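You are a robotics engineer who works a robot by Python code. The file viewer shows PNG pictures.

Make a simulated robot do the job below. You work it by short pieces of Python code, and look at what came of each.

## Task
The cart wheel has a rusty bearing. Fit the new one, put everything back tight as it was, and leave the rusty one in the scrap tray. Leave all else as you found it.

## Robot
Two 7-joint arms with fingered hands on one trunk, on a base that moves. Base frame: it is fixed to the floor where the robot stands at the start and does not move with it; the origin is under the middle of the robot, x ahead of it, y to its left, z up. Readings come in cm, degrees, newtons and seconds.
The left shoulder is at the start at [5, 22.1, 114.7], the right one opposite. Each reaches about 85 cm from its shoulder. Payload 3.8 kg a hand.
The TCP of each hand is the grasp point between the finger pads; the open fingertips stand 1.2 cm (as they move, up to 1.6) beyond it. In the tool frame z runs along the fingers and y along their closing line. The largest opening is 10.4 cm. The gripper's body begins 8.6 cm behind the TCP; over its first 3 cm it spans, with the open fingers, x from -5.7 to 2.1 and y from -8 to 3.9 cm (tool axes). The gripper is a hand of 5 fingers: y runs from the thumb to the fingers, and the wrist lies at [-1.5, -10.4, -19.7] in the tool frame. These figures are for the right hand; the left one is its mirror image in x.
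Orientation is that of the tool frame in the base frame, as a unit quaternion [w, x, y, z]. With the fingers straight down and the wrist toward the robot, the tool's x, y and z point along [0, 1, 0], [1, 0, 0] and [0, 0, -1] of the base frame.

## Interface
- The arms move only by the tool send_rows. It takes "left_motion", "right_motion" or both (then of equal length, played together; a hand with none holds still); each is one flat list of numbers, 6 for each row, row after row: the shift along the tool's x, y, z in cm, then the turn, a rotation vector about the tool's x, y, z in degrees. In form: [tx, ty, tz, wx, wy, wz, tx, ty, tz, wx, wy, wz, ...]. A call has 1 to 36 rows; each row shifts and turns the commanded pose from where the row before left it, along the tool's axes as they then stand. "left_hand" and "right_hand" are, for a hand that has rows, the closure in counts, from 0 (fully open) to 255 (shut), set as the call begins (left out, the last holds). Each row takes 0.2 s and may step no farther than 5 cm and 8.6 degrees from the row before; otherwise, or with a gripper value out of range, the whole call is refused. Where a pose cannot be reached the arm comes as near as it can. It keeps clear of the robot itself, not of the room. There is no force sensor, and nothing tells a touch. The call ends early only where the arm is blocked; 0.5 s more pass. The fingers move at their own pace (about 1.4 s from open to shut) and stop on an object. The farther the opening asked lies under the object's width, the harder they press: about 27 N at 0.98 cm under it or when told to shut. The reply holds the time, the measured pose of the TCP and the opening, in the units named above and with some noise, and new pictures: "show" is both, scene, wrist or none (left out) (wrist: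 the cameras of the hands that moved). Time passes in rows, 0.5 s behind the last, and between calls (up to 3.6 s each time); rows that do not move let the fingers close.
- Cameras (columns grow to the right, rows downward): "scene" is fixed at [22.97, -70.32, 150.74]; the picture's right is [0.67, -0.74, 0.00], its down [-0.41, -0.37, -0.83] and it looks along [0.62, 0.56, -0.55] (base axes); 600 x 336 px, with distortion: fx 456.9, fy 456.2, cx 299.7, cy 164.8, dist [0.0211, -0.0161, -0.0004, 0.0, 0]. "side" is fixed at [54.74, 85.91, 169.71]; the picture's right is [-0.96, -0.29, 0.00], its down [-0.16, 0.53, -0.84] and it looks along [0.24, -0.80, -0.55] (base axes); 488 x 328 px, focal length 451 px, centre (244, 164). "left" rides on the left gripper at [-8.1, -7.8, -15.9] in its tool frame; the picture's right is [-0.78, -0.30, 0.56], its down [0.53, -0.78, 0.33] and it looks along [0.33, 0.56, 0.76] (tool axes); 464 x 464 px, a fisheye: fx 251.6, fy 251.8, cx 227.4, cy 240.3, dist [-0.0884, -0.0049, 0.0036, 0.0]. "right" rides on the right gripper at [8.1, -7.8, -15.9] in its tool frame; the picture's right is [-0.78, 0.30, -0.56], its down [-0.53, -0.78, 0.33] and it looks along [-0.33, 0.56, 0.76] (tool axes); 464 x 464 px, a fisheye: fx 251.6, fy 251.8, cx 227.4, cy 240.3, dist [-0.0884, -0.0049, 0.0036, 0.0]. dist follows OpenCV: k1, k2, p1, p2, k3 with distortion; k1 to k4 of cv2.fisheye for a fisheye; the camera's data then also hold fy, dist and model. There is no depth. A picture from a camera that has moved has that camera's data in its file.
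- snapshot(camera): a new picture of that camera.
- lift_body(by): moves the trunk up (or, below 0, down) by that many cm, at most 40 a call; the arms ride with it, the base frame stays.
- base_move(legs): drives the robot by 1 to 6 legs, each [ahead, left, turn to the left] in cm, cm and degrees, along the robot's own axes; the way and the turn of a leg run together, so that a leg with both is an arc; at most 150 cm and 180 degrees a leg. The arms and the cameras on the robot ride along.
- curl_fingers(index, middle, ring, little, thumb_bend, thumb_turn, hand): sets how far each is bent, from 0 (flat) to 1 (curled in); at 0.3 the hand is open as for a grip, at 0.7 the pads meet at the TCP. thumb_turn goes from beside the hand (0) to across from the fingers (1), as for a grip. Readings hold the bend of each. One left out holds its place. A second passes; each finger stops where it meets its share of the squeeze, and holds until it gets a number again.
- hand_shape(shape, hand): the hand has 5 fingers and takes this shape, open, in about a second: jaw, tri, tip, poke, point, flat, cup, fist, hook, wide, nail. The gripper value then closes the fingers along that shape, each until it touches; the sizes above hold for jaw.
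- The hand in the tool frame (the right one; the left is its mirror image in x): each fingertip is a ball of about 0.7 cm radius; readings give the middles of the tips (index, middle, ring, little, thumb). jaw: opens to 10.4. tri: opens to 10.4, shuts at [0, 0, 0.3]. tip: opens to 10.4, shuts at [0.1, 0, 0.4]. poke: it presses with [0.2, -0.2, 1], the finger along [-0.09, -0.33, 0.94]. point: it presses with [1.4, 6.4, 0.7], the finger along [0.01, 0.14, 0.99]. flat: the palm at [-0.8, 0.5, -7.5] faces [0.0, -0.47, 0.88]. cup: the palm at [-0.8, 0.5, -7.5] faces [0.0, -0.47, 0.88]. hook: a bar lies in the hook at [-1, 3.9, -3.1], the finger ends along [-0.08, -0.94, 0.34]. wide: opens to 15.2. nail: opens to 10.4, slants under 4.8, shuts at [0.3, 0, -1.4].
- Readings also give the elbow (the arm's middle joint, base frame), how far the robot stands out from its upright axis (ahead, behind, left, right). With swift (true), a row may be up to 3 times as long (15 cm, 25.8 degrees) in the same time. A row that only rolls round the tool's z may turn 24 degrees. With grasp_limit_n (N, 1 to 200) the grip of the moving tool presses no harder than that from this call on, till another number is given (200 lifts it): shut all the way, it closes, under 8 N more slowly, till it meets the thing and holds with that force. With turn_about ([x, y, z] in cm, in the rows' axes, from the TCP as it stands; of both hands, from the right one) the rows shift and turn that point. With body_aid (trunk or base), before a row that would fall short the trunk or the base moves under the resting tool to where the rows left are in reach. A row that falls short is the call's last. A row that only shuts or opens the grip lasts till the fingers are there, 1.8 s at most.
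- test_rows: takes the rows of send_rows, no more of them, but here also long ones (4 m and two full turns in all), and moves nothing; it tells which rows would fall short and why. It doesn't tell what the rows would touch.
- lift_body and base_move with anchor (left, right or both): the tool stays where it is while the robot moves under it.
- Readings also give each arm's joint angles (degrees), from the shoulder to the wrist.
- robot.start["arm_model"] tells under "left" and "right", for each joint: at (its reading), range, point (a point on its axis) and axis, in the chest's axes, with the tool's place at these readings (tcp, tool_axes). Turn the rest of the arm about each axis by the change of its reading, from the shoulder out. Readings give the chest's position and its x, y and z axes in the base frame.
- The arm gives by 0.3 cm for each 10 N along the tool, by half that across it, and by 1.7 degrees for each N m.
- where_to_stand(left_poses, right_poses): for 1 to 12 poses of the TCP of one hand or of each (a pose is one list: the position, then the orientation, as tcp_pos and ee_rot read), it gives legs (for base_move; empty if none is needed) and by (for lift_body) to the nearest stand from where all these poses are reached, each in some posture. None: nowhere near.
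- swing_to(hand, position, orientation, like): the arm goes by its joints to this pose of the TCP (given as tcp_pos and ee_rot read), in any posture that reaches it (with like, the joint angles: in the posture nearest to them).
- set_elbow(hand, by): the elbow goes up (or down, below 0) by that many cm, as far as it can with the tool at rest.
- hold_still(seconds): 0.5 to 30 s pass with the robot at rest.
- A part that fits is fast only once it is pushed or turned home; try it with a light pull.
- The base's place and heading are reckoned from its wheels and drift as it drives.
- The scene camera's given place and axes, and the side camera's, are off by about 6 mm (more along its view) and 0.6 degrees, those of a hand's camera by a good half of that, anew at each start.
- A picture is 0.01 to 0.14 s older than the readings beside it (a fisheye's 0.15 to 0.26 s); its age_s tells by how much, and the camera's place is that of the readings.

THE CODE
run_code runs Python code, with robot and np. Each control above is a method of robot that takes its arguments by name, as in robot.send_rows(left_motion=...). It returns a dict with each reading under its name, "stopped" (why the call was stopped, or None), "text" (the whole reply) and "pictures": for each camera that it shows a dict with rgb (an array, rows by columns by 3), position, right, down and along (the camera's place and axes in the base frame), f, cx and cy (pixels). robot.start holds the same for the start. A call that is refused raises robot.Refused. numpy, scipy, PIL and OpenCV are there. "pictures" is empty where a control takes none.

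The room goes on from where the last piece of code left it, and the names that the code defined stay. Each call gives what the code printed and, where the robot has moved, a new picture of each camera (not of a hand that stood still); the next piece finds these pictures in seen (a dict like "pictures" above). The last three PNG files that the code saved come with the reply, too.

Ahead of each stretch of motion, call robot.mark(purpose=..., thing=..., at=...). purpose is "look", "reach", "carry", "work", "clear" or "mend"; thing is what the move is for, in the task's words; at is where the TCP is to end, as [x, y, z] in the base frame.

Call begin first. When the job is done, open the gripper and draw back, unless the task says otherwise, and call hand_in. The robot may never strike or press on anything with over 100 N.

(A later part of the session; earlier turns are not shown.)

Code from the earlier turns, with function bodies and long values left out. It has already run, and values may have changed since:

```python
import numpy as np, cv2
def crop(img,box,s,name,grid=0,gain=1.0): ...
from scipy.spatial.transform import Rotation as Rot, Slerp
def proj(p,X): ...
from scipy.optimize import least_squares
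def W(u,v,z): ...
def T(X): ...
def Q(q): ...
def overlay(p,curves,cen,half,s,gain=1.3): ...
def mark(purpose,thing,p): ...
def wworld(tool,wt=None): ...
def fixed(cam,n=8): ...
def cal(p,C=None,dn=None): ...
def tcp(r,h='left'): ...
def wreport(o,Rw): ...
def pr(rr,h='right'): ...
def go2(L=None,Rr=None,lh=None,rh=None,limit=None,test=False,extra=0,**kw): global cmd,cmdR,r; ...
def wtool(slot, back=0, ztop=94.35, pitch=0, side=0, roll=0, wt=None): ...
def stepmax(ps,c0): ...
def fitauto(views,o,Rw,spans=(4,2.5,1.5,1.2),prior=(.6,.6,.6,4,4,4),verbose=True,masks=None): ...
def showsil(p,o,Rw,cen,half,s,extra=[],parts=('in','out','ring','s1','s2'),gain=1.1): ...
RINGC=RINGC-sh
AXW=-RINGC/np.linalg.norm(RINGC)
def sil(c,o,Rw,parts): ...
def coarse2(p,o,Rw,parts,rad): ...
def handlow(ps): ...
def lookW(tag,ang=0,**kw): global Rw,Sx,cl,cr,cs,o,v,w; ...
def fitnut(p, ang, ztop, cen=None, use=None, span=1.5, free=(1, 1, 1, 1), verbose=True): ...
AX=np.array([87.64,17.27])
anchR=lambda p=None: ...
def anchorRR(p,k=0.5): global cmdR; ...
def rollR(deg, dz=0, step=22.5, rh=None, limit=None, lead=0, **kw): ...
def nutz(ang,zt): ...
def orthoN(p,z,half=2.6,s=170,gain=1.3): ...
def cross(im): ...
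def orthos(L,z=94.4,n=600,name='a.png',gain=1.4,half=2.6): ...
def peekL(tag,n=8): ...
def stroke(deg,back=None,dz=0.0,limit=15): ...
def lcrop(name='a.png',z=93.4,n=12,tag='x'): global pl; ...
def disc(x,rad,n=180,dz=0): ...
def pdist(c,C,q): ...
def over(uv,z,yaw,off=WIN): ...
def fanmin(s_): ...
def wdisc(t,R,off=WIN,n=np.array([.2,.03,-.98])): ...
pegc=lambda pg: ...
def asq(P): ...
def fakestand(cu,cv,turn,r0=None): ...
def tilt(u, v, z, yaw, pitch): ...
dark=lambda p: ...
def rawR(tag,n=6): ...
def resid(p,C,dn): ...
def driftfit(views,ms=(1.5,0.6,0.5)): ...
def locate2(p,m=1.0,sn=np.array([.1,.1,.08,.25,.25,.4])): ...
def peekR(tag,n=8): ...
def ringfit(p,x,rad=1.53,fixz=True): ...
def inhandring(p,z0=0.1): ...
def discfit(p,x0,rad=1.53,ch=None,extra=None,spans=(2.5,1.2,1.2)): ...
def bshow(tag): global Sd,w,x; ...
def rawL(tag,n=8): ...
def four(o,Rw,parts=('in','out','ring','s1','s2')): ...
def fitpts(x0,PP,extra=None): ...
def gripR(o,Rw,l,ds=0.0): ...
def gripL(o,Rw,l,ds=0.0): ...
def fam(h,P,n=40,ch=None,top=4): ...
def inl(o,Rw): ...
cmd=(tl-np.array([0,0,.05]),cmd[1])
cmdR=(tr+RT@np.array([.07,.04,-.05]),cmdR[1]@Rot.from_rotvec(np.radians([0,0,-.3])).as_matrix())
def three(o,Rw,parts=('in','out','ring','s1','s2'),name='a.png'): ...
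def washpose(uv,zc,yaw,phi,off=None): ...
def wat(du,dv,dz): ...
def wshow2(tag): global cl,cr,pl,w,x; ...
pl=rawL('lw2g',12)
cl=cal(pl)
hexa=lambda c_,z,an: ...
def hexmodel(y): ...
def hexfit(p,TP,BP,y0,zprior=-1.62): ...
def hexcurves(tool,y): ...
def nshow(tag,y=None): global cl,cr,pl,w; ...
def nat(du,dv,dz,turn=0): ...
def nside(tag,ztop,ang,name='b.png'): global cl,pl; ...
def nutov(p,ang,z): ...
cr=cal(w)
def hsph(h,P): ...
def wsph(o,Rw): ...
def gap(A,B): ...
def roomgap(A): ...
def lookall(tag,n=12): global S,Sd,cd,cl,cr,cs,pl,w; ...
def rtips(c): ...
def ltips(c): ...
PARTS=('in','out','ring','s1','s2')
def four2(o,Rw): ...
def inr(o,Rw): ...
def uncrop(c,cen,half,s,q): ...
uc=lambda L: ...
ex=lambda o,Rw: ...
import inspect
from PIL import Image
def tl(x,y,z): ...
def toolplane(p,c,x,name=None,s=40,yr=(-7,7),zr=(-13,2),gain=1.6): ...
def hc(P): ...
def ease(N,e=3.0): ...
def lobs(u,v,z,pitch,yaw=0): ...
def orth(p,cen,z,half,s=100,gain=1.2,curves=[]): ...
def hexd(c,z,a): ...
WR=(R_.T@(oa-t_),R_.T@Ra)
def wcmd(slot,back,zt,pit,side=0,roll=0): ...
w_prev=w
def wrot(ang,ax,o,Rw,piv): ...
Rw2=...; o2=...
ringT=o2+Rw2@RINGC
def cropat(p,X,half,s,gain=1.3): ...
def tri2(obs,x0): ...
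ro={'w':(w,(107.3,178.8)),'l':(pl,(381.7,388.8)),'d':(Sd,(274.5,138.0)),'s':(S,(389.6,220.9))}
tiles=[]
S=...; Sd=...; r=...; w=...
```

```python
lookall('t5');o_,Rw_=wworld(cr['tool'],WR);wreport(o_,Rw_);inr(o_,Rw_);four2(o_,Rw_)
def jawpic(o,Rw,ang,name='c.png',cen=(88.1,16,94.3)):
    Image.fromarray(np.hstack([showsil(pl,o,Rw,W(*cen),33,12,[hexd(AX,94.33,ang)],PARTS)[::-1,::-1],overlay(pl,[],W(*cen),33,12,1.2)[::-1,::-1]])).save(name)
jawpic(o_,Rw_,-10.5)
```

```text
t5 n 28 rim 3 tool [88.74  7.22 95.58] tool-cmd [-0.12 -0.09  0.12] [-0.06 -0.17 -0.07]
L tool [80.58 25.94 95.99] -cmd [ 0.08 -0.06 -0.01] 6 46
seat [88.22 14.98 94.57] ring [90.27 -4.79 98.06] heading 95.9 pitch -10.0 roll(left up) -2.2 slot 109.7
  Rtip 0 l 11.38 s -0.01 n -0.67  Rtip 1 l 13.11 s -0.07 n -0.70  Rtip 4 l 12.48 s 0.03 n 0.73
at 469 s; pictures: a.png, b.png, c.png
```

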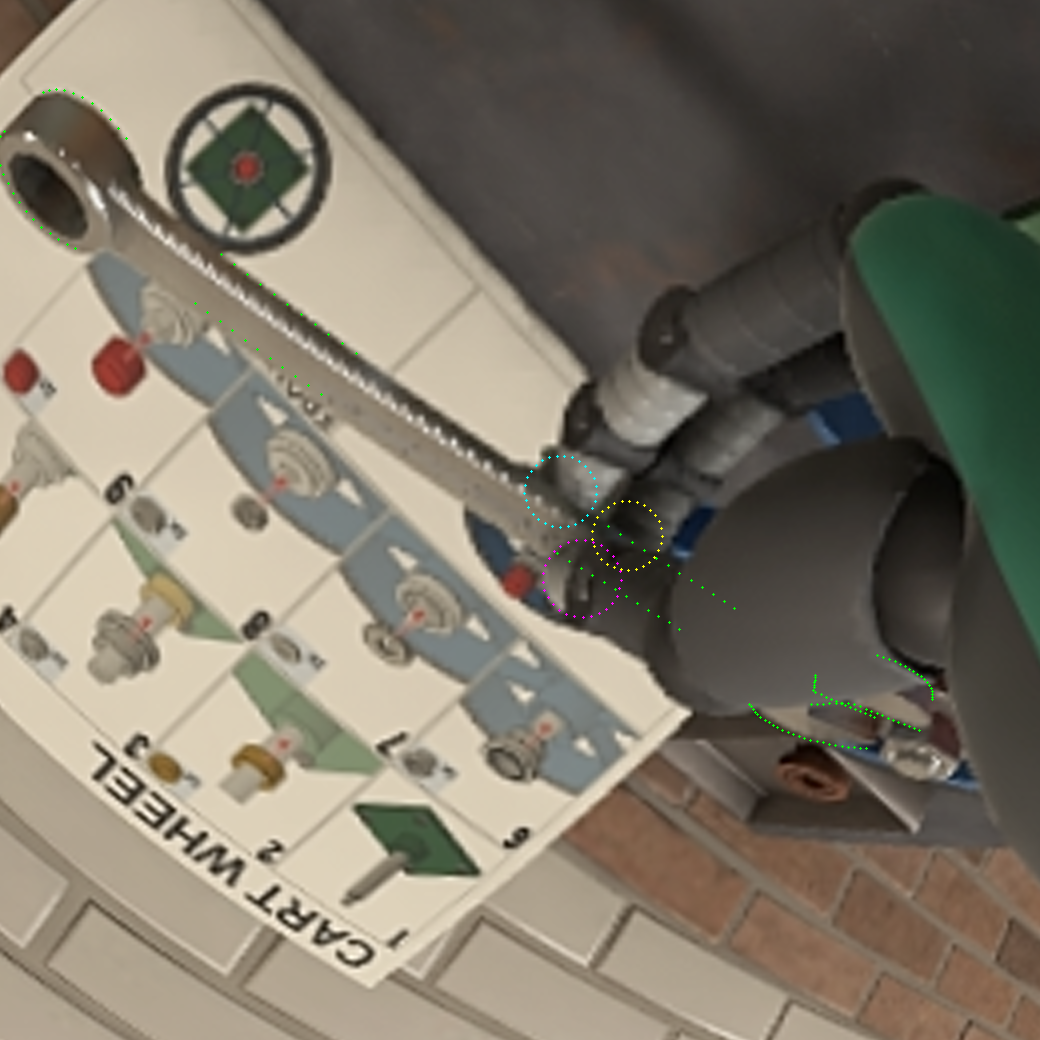

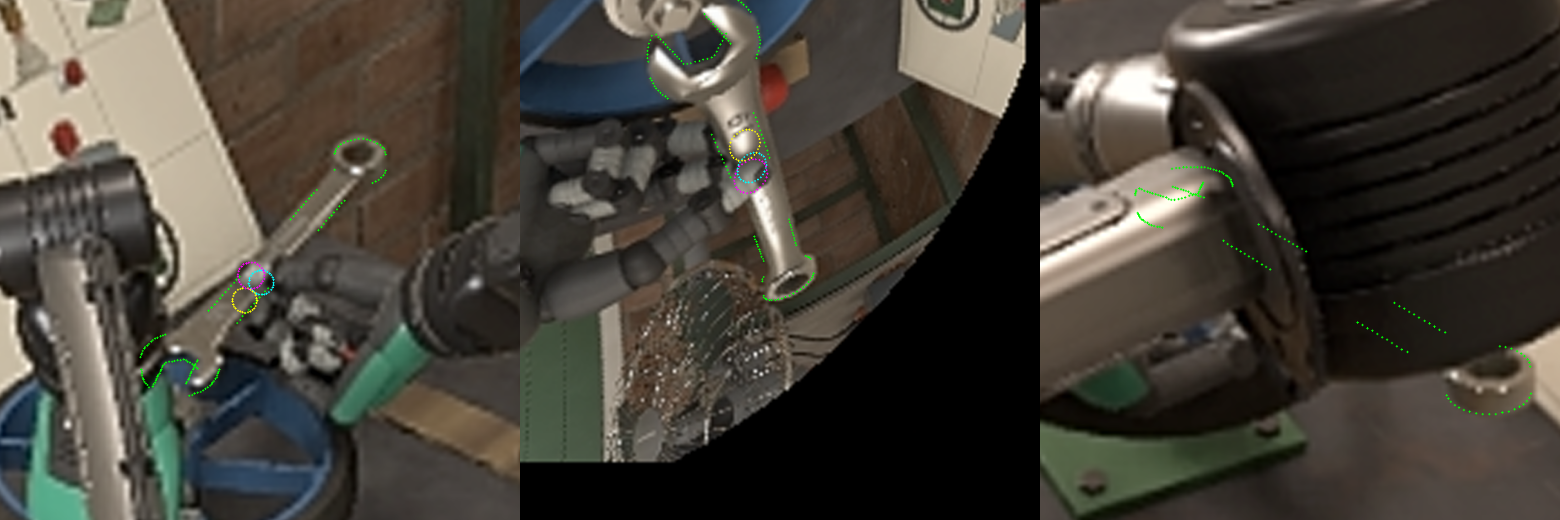

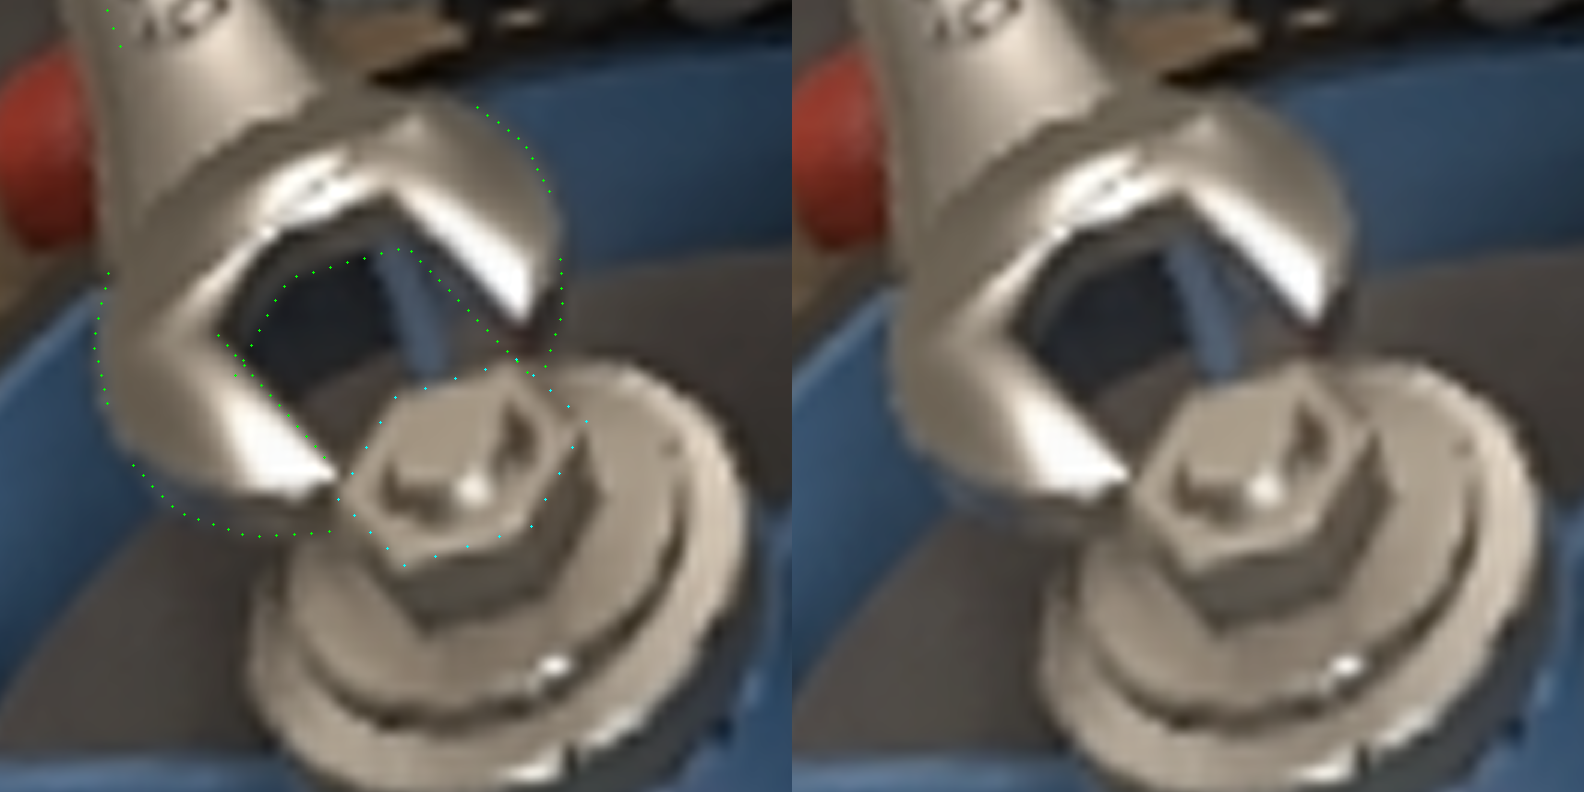

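```python
offR=cr['tool'][0]-cmdR[0];dRR=cmdR[1].T@cr['tool'][1]
ps=[wcmd(109.5,b,94.56,10,0.02) for b in(2.2,1.85,1.35,0.85,0.4,0.08,-0.06)]
print(stepmax(ps,cmdR))
mark('work','wrench onto the nut',ps[-1][0]);go2(None,ps)
lookall('t6');o_,Rw_=wworld(cr['tool'],WR);wreport(o_,Rw_);inr(o_,Rw_);four2(o_,Rw_);jawpic(o_,Rw_,-10.5,cen=(87.8,16.8,94.3))
```

```text
(np.float64(0.5), np.float64(0.3))
t 470.7 stopped None | tcp(uvz) [88.02  9.56 95.54] yaw -83.1 z [0.996 0.083 0.008] | w 0.0 | q [108.7, 1.9, -115.8, 113.9, 42.6, -91.5, -69.9] elbow [ 75. -17. 120.]
   read-cmd [-0.21 -0.08  0.12] [ 0.17 -0.07 -0.27] tips [0.93, 0.76, 0.35] [-0.8, 0.7, 0.38] [0.01, -0.71, 0.28]
t6 n 26 rim 3 tool [88.07  9.24 95.56] tool-cmd [-0.15 -0.4   0.14] [-0.22 -0.05 -0.36]
L tool [80.57 25.84 96.02] -cmd [ 0.07 -0.16  0.02] 6 43
seat [87.59 17.   94.54] ring [89.54 -2.78 98.05] heading 95.6 pitch -10.0 roll(left up) -2.2 slot 109.4
  Rtip 0 l 11.38 s -0.01 n -0.67  Rtip 1 l 13.11 s -0.07 n -0.70  Rtip 4 l 12.38 s -0.02 n 0.76
at 471 s; pictures: scene, right, side, a.png, b.png, c.png
```

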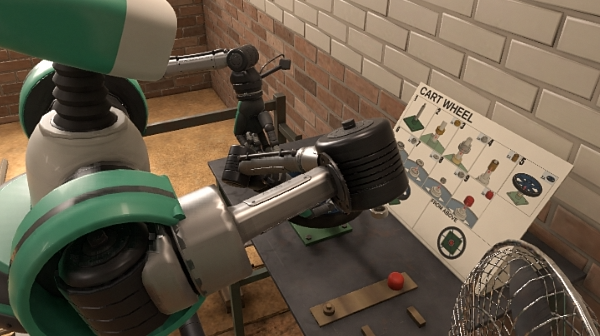

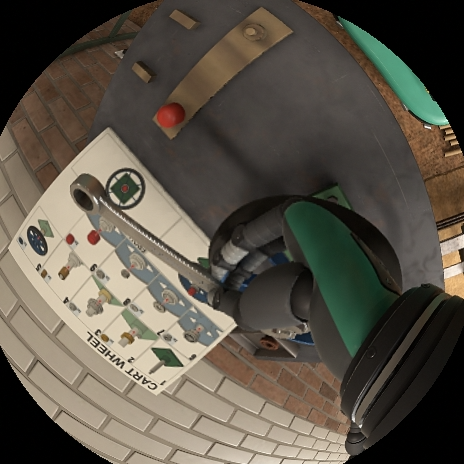

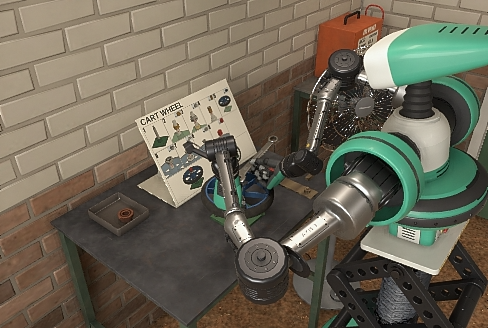

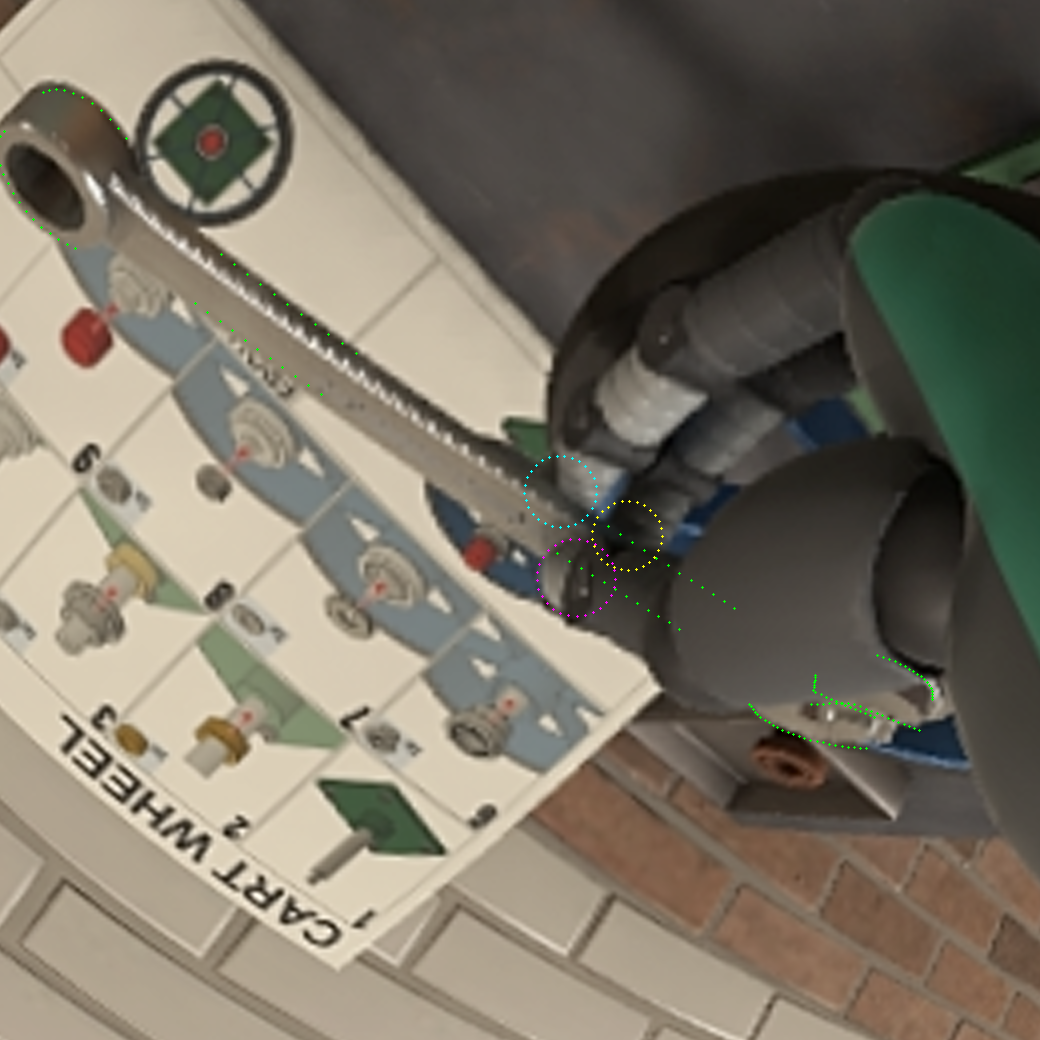

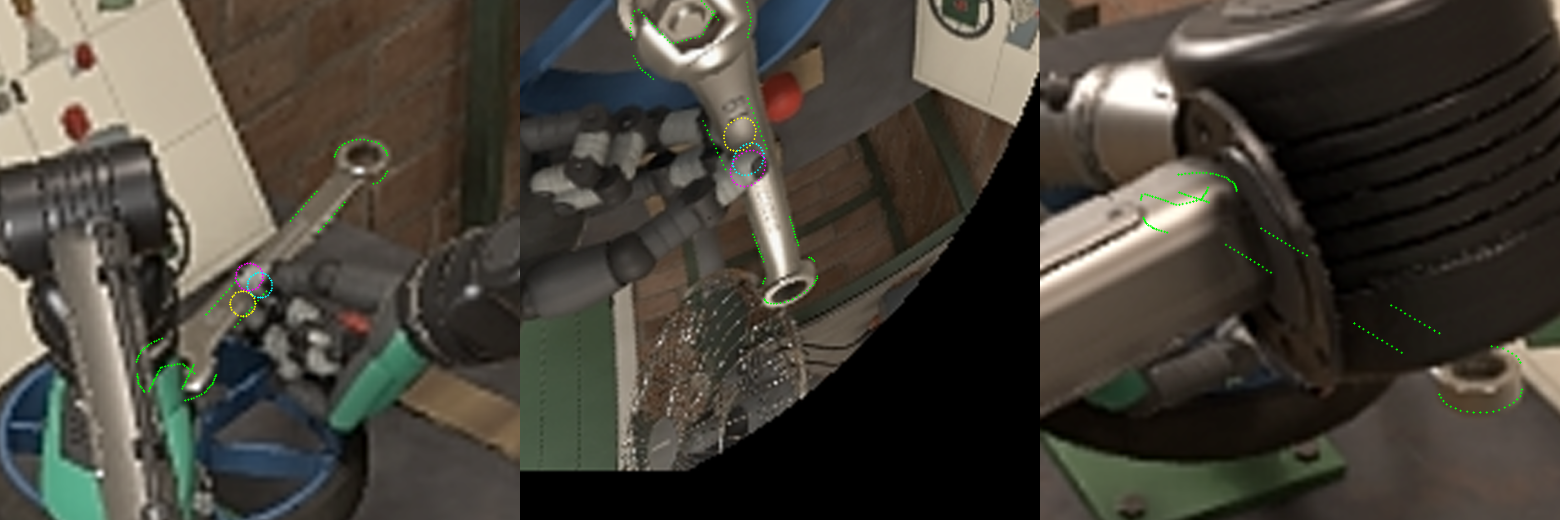

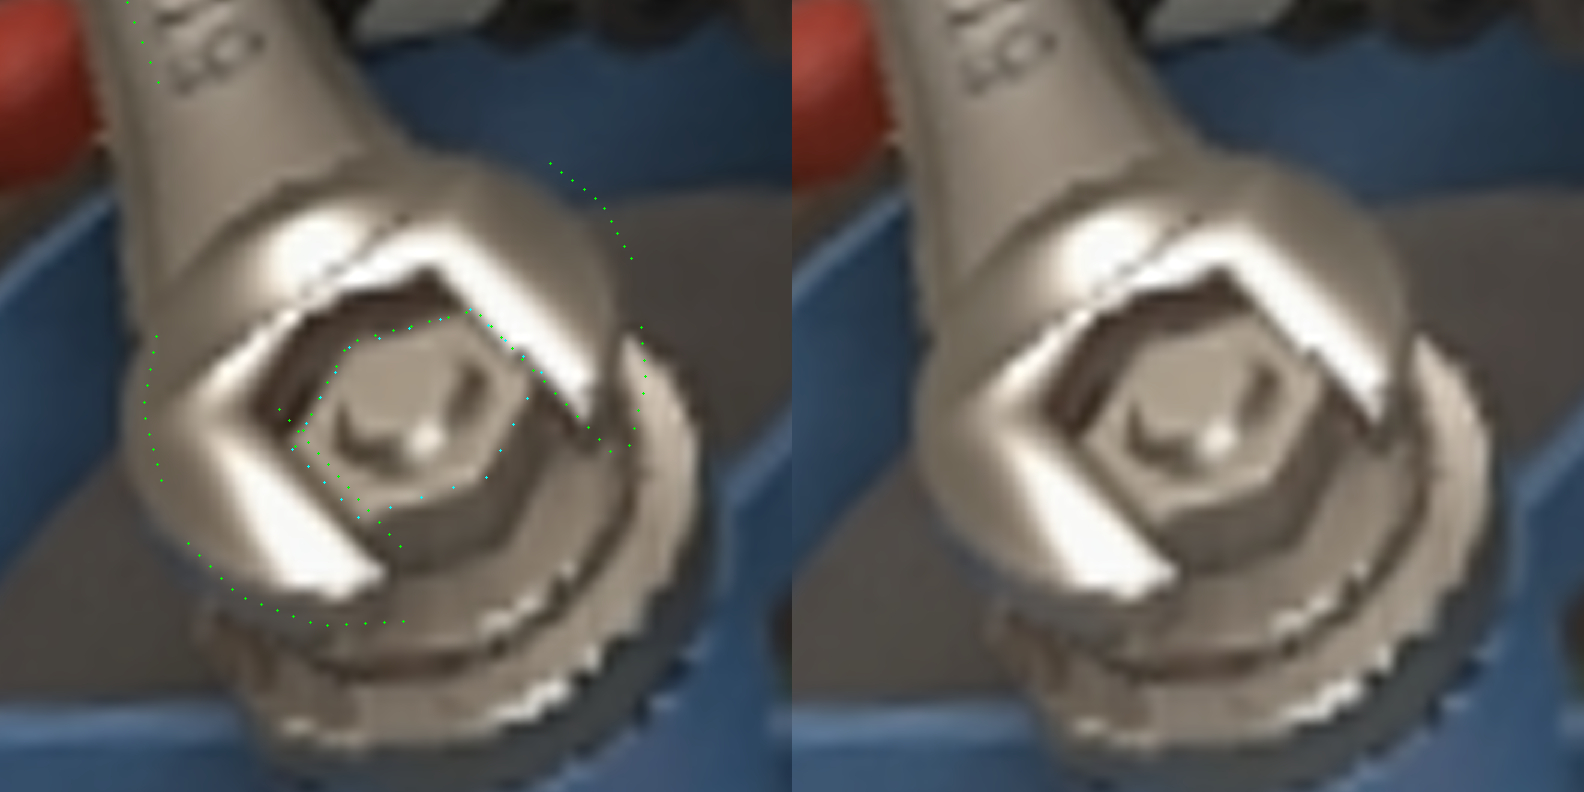

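```python
CC=W(87.64+0.13,17.27+0.2,94.3)
PT0=(cmdR[0]-W(np.cos(np.radians(100)),np.sin(np.radians(100)),0)*0.08,cmdR[1]);turned=0.0
def tpose(a,lagyaw=0):
    Rz=Rot.from_euler('z',-a,degrees=True).as_matrix();return CC+Rz@(PT0[0]-CC),Rot.from_euler('z',-a+lagyaw,degrees=True).as_matrix()@PT0[1]
def meas(tag,guess):
    global o_,Rw_
    lookall(tag);t_,R_=cr['tool'];o_,Rw_=wworld(cr['tool'],WR)
    ring=o_+Rw_@RINGC;d=T(ring)[:2]-AX;hd=np.degrees(np.arctan2(-d[1],-d[0]))
    o0,R0_=wworld(wtool(hd+13.55,0.05,94.56,10,wt=WR),WR)
    o_,Rw_=fitauto([(w,('ring','s1','s2'),.5),(pl,('out','ring','s1','s2'),.4),(Sd,('ring',),.4),(S,('ring',),.6)],o0,R0_,spans=(5,3,1.5,1.2),prior=(.1,.1,.15,3,3,3),verbose=False)[:2]
    wreport(o_,Rw_);inr(o_,Rw_)
    print('lag in tool axes: cam',(R_.T@(t_-cmdR[0])).round(2),'read',(R_.T@(tcp(r,'right')[0]-cmdR[0])).round(2))
    a=fitnut(pl,guess,94.33,span=2)[2];four2(o_,Rw_)
    Image.fromarray(np.hstack([showsil(pl,o_,Rw_,W(87.7,16.9,94.3),33,9,[],PARTS)[::-1,::-1],cv2.resize(orth(pl,AX,94.33,2.6,curves=[hexd(AX,94.33,guess)]),(594,594))])).save('c.png')
print('before: read',(cmdR[1].T@(tcp(r,'right')[0]-cmdR[0])).round(2),'cam',(cmdR[1].T@(cr['tool'][0]-cmdR[0])).round(2))
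ps=[tpose(a) for a in(1.5,4,7,9.5,11)];turned=11
mark('work','nut: tighten with the wrench',ps[-1][0]);go2(None,ps);meas('u1',-18)
```

```text
before: read [ 0.09 -0.1  -0.21] cam [ 0.41 -0.05 -0.18]
t 472.0 stopped None | tcp(uvz) [86.53  9.76 95.6 ] yaw -94.3 z [ 0.995 -0.104  0.007] | w 0.0 | q [102.9, -2.9, -110.9, 107.8, 45.9, -102.7, -66.3] elbow [ 75. -15. 118.]
   read-cmd [-0.19  0.13  0.18] [ 0.13 -0.31  0.03] tips [0.93, 0.76, 0.35] [-0.8, 0.7, 0.38] [0.01, -0.71, 0.28]
u1 n 28 rim 3 tool [86.73  9.52 95.53] tool-cmd [ 0.01 -0.1   0.12] [-0.24 -0.32  0.01]
L tool [80.62 25.93 96.04] -cmd [ 0.12 -0.07  0.04] 6 44
seat [87.68 17.17 95.05] ring [86.13 -2.78 97.74] heading 85.5 pitch -7.7 roll(left up) -0.1 slot 99.2
  Rtip 0 l 11.49 s 0.03 n -0.83  Rtip 1 l 13.22 s -0.04 n -0.91  Rtip 4 l 12.53 s 0.07 n 0.56
lag in tool axes: cam [ 0.12 -0.09  0.02] read [-0.07 -0.2  -0.2 ]
nut [87.67 17.32] top 94.39 angle -18.9 res 0.13
at 472 s; pictures: scene, right, side, a.png, b.png, c.png
```

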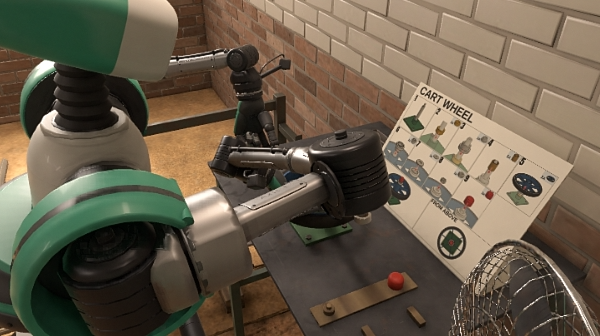

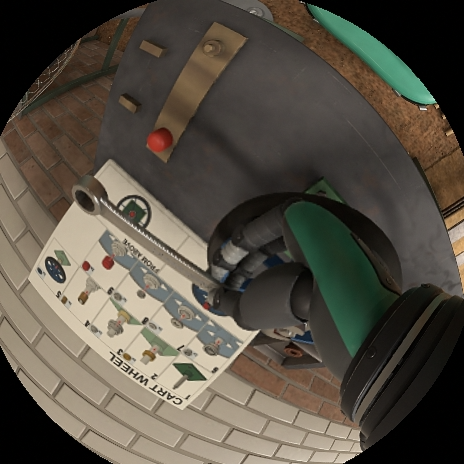

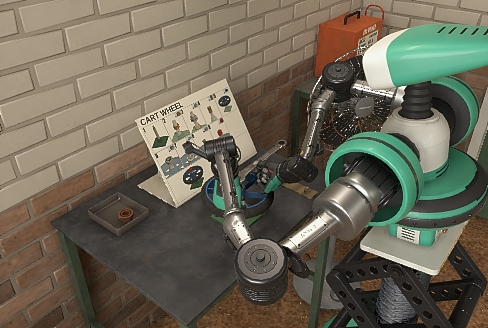

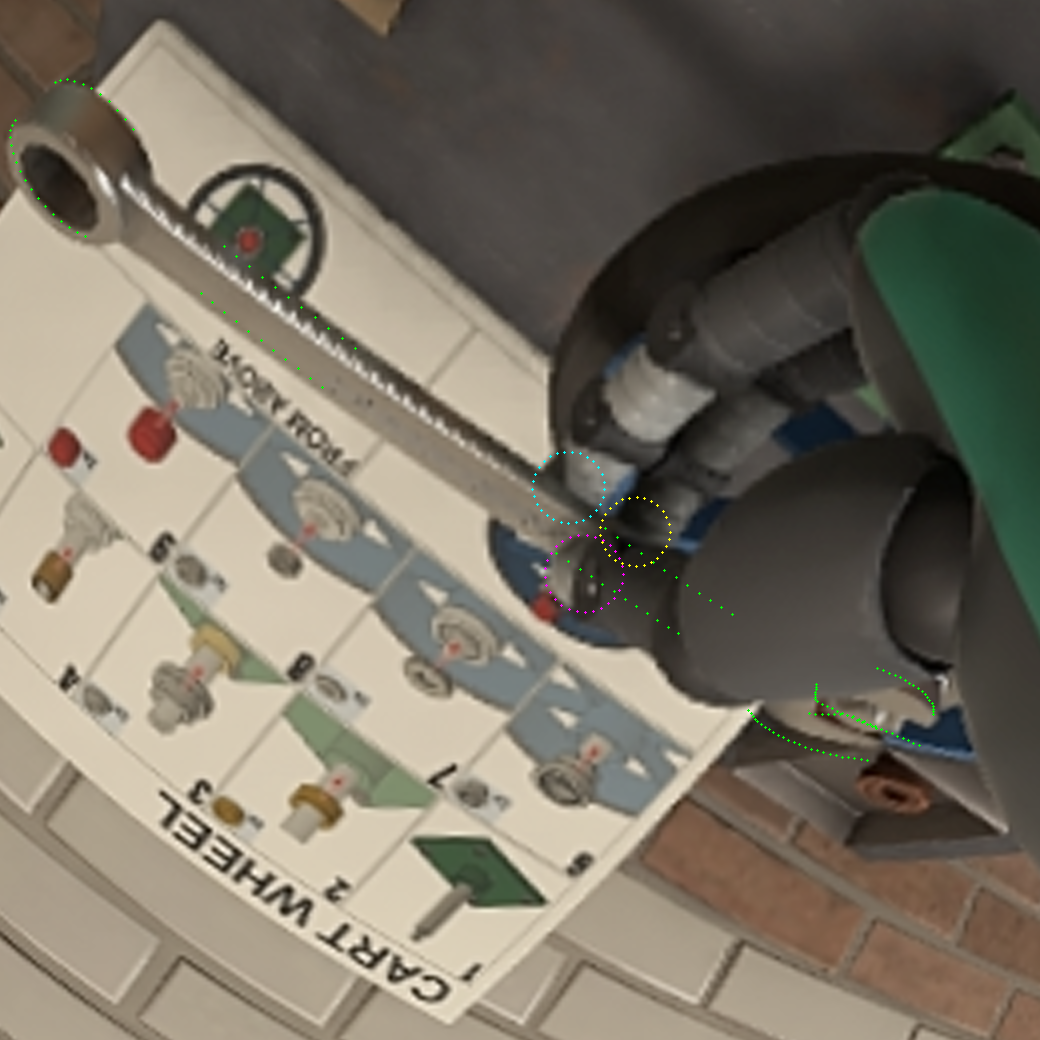

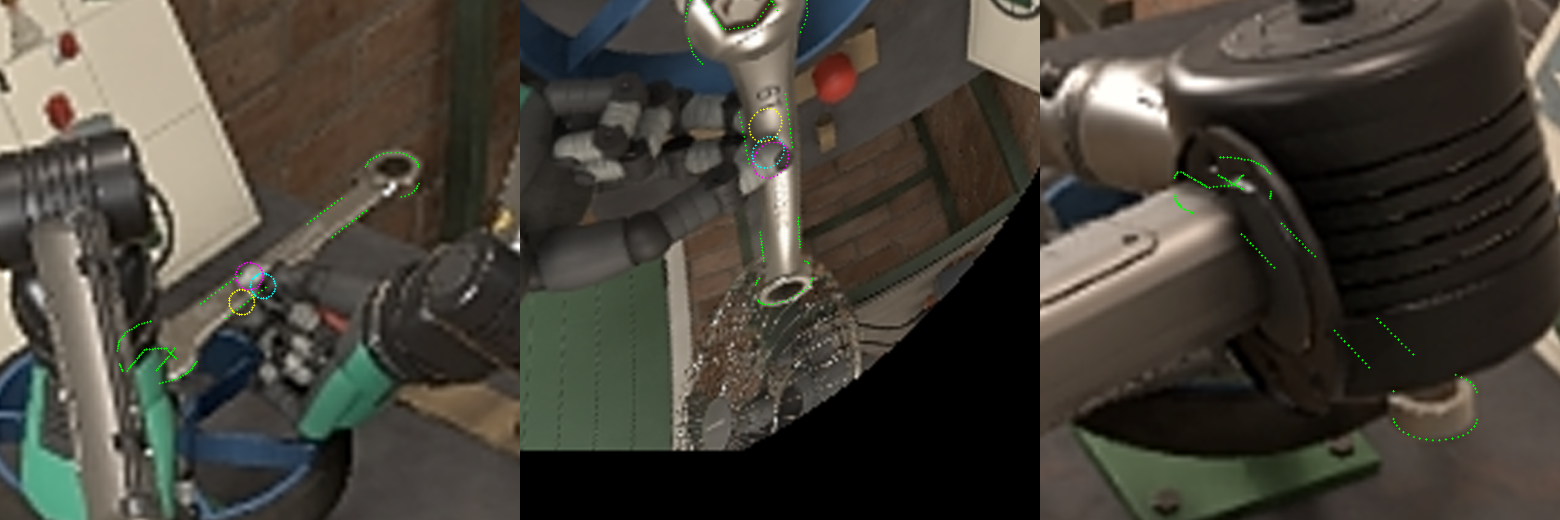

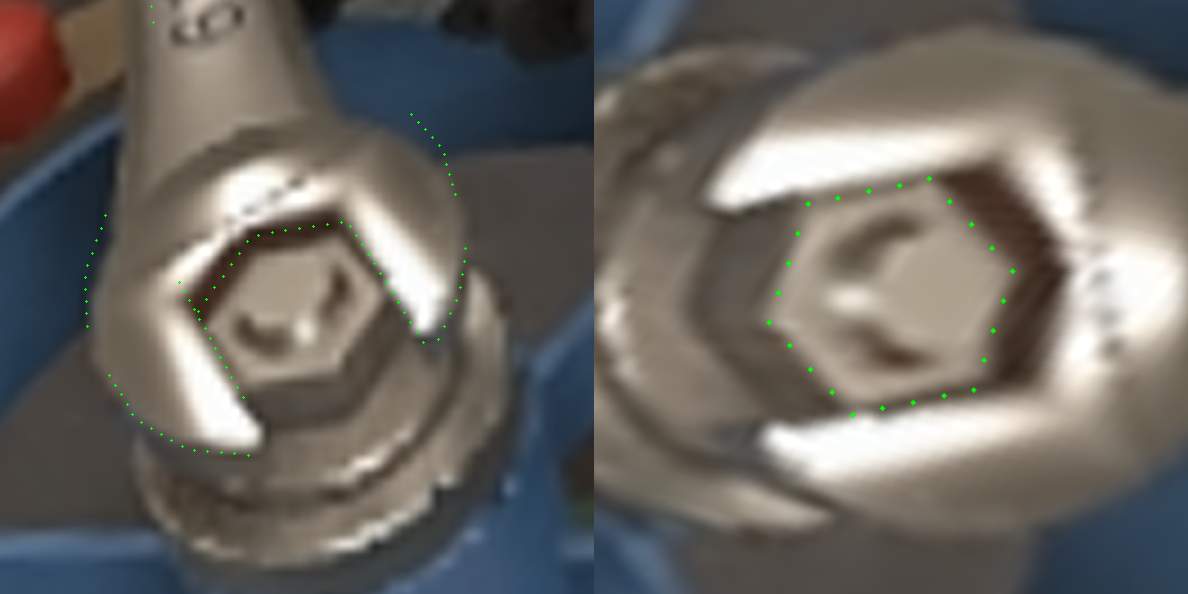

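```python
for end,ly in((25,0),(35,0),(50,0),(50,10),(50,18)):
    ps=[tpose(a,ly*(a-11)/(end-11)) for a in np.linspace(11,end,12)[1:]]
    print(end,ly,end=' ');go2(None,ps,test=True)
    print('   gap to left %.1f'%gap(hsph('right',ps[-1]),hsph('left',cmd)),roomgap(hc(ps[-1])));fam('right',ps[-1],n=10,top=1)
```

```text
25 0 11 rows: every row is in reach
right fingertips at the last pose, as now bent (base frame): [[81.5, -24.3, 94.8], [82.6, -23.1, 94.6], [78.8, -17.0, 95.2], [79.2, -15.8, 95.1], [82.2, -23.3, 96.1]]
   gap to left 5.5 [0.2, 2.8, 10.7, 23.4]
right 10 solutions
  m 8 [ 109.  -15. -114.   96.   64. -104.  -55.] el [ 73.  -8. 120.] wr [ 68.  20. 105.] fan 25.4
35 0 11 rows: every row is in reach
right fingertips at the last pose, as now bent (base frame): [[80.4, -23.3, 94.8], [81.7, -22.2, 94.5], [79.0, -15.6, 95.2], [79.7, -14.5, 95.0], [81.3, -22.4, 96.1]]
   gap to left 3.8 [0.2, 2.8, 10.7, 24.4]
right 10 solutions
  m 2 [ 101.  -19. -110.   86.   63. -113.  -53.] el [ 73.  -7. 117.] wr [ 68.  24. 105.] fan 25.9
50 0 11 rows: right hand would fall short: row 10, 11 (row 10: joint 2, 6 at its end (1 is at the shoulder); short by 0.5 cm and 3.0 degrees; no clear posture reaches the last pose from here; it does with the base 7.1 cm ahead and 7.1 to the left; it does with the tool turned by [14.0, 6.0, -3.0] degrees about the base axes; with body_aid the robot looks for a place from which the rows are in reach)
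right finge
   gap to left -0.2 [0.2, 2.9, 10.7, 25.7]
right 0 solutions
50 10 11 rows: every row is in reach
right fingertips at the last pose, as now bent (base frame): [[79.3, -21.4, 94.9], [80.7, -20.5, 94.6], [78.6, -13.6, 95.2], [79.4, -12.6, 95.1], [80.3, -20.6, 96.1]]
   gap to left 3.1 [0.2, 3.9, 10.7, 25.8]
right 0 solutions
50 18 11 rows: every row is in reach
right fingertips at the last pose, as now bent (base frame): [[79.4, -21.4, 94.9], [80.7, -20.3, 94.6], [77.7, -13.9, 95.3], [78.3, -12.7, 95.1], [80.3, -20.6, 96.1]]
   gap to left 4.5 [0.2, 3.9, 10.7, 25.8]
right 10 solutions
  m 1 [ 101.  -21. -110.   88.   63. -114.  -53.] el [ 72.  -6. 117.] wr [ 66.  24. 105.] fan 26.7
at 472 s; pictures: scene, side
```

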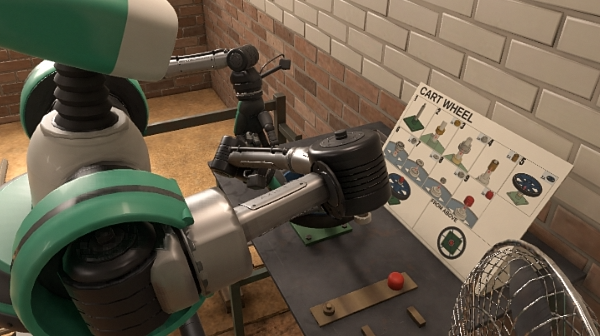

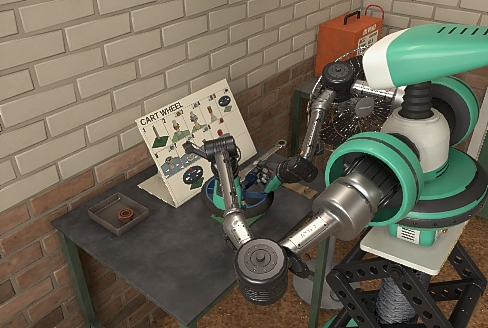

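```python
ps=[tpose(a) for a in(12.5,15,18,20.5,22)];turned=22
mark('work','nut: tighten with the wrench',ps[-1][0]);go2(None,ps);meas('u2',-29)
```

```text
t 473.4 stopped None | tcp(uvz) [85.11 10.03 95.45] yaw -106.1 z [ 0.956 -0.293  0.004] | w 0.0 | q [93.1, -7.1, -104.4, 99.5, 43.5, -115.0, -65.6] elbow [ 75. -12. 113.]
   read-cmd [-0.14  0.07  0.03] [-0.06 -0.27  0.05] tips [0.93, 0.76, 0.35] [-0.8, 0.7, 0.38] [-0.11, -0.7, 0.32]
u2 n 31 rim 3 tool [85.29  9.85 95.52] tool-cmd [ 0.05 -0.11  0.11] [-0.05 -0.61  0.01]
L tool [80.62 25.97 95.99] -cmd [ 0.12 -0.03 -0.01] 6 42
seat [87.74 17.21 94.57] ring [82.52 -2.04 97.66] heading 74.8 pitch -8.8 roll(left up) -1.4 slot 88.5
  Rtip 0 l 11.40 s 0.14 n -0.54  Rtip 1 l 13.13 s 0.06 n -0.60  Rtip 4 l 12.54 s 0.10 n 0.85
lag in tool axes: cam [ 0.12 -0.08  0.08] read [-0.02 -0.04 -0.15]
nut [87.74 17.28] top 94.32 angle -26.9 res 0.15
at 473 s; pictures: scene, right, side, a.png, b.png, c.png
```

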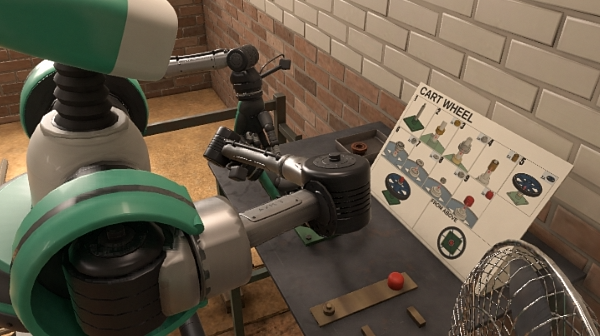

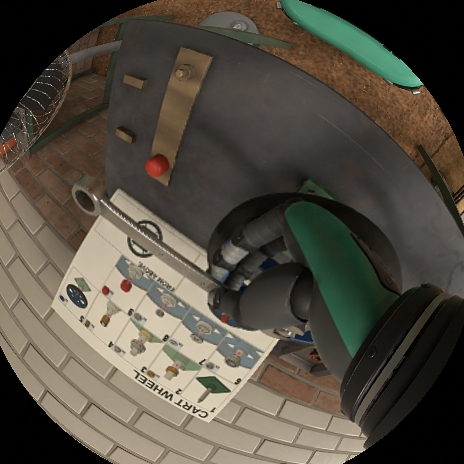

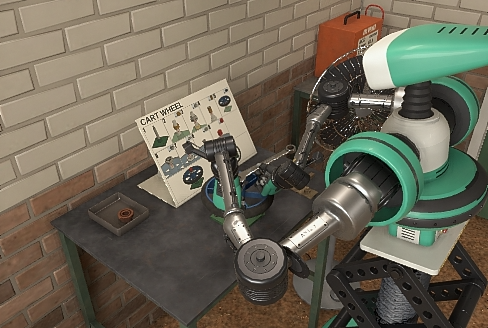

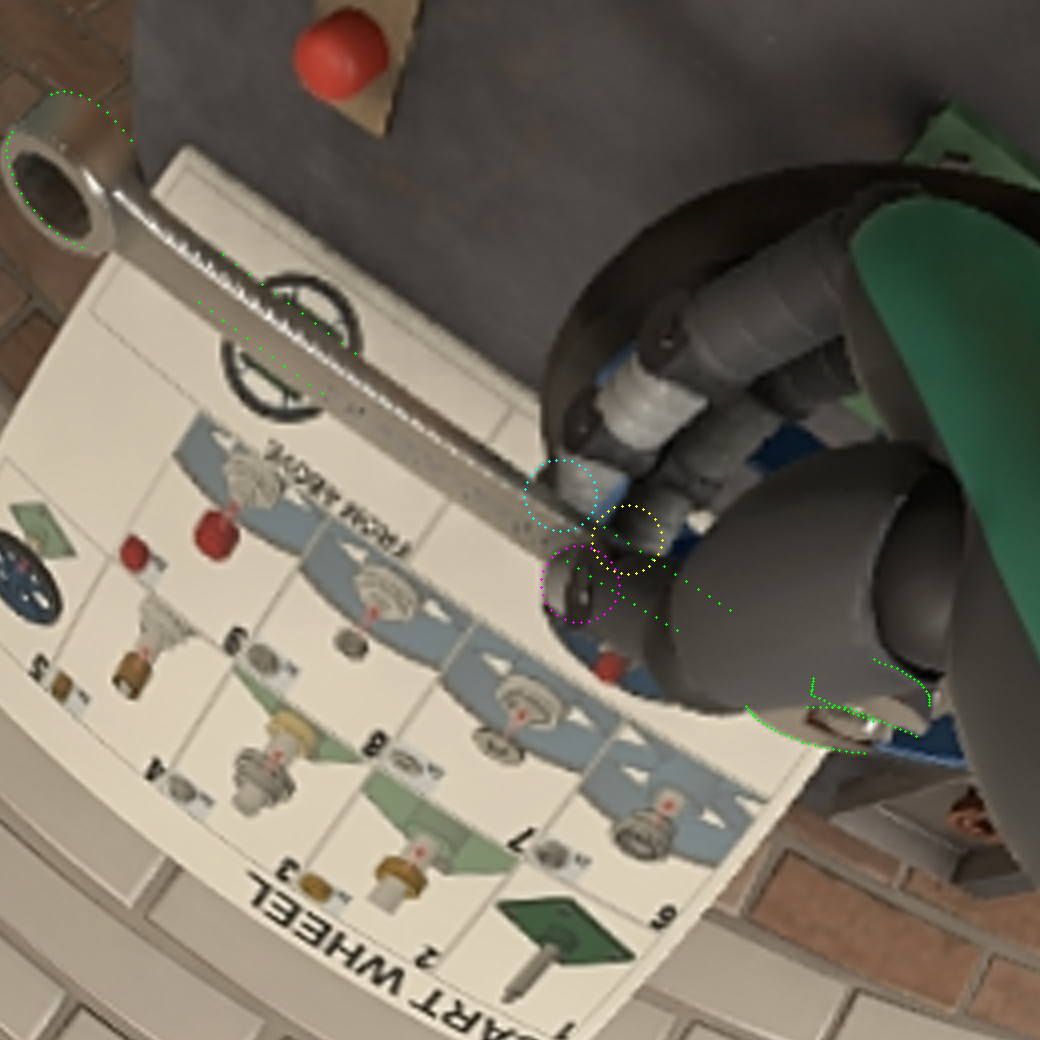

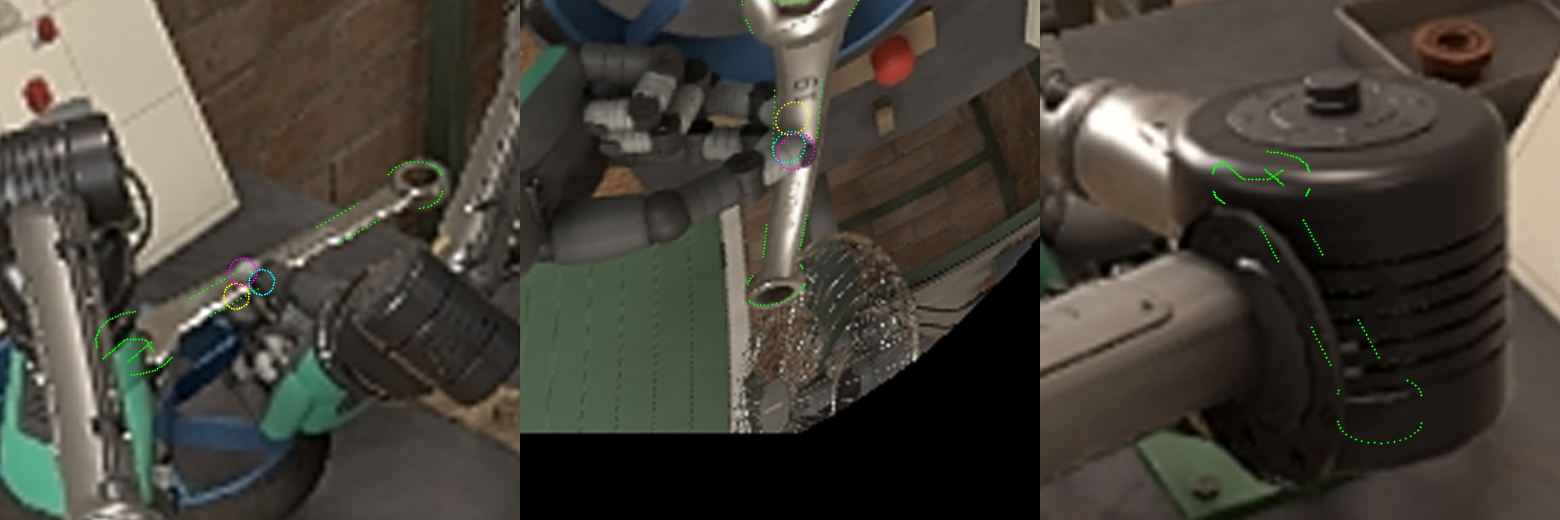

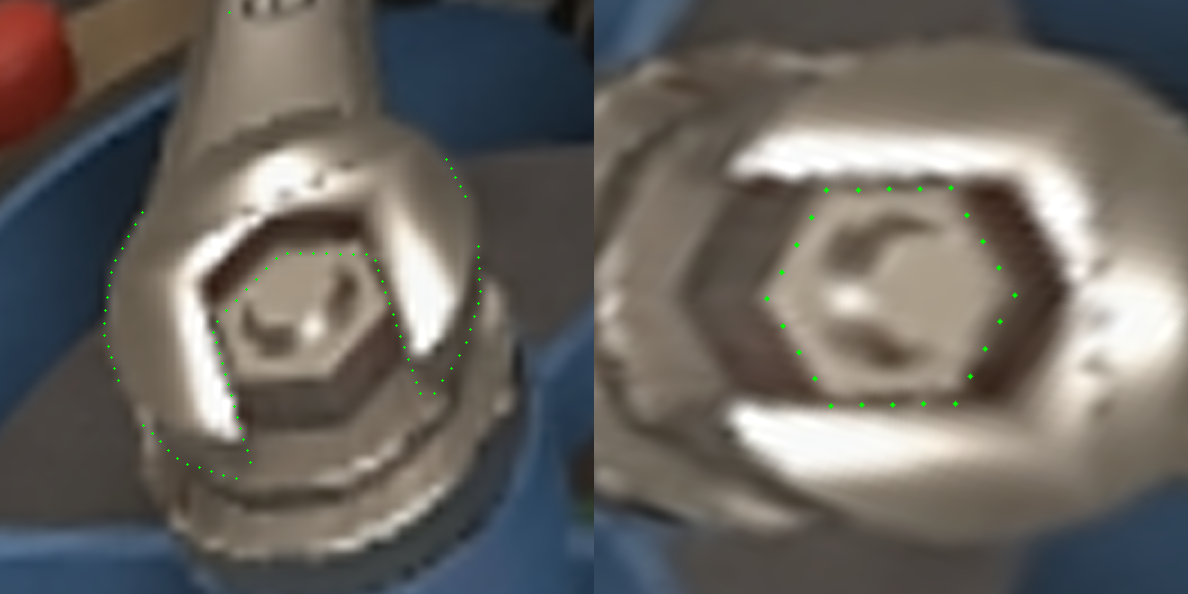

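```python
ps=[tpose(a) for a in(23.5,26,29,31.5,33)];turned=33
go2(None,ps,test=True)
mark('work','nut: tighten with the wrench',ps[-1][0]);go2(None,ps);meas('u3',-38)
```

```text
5 rows: every row is in reach
right fingertips at the last pose, as now bent (base frame): [[80.6, -23.5, 94.9], [81.9, -22.4, 94.6], [78.9, -15.9, 95.3], [79.6, -14.7, 95.1], [81.5, -22.5, 96.1]]
t 474.9 stopped None | tcp(uvz) [83.85 10.56 95.43] yaw -115.8 z [ 0.884 -0.467  0.008] | w 0.0 | q [98.6, -15.9, -108.4, 89.4, 58.1, -115.0, -55.1] elbow [ 73.  -8. 116.]
   read-cmd [-0.01 -0.03  0.01] [ 0.21 -0.46  0.13] tips [0.93, 0.76, 0.35] [-0.98, 0.69, 0.42] [-0.11, -0.7, 0.32]
u3 n 28 rim 3 tool [83.94 10.46 95.47] tool-cmd [ 0.08 -0.13  0.06] [ 0.02 -0.05 -0.01]
L tool [80.65 25.99 96.  ] -cmd [ 0.15 -0.01 -0.  ] 6 41
seat [87.77 17.25 95.03] ring [78.89 -0.65 97.83] heading 63.6 pitch -8.0 roll(left up) 7.2 slot 77.2
  Rtip 0 l 11.40 s -0.07 n -0.92  Rtip 1 l 13.31 s -0.21 n -0.99  Rtip 4 l 12.56 s 0.10 n 0.44
lag in tool axes: cam [ 0.09 -0.04  0.13] read [ 0.03 -0.    0.  ]
nut [87.72 17.28] top 94.36 angle -39.8 res 0.25
at 475 s; pictures: scene, right, side, a.png, b.png, c.png
```

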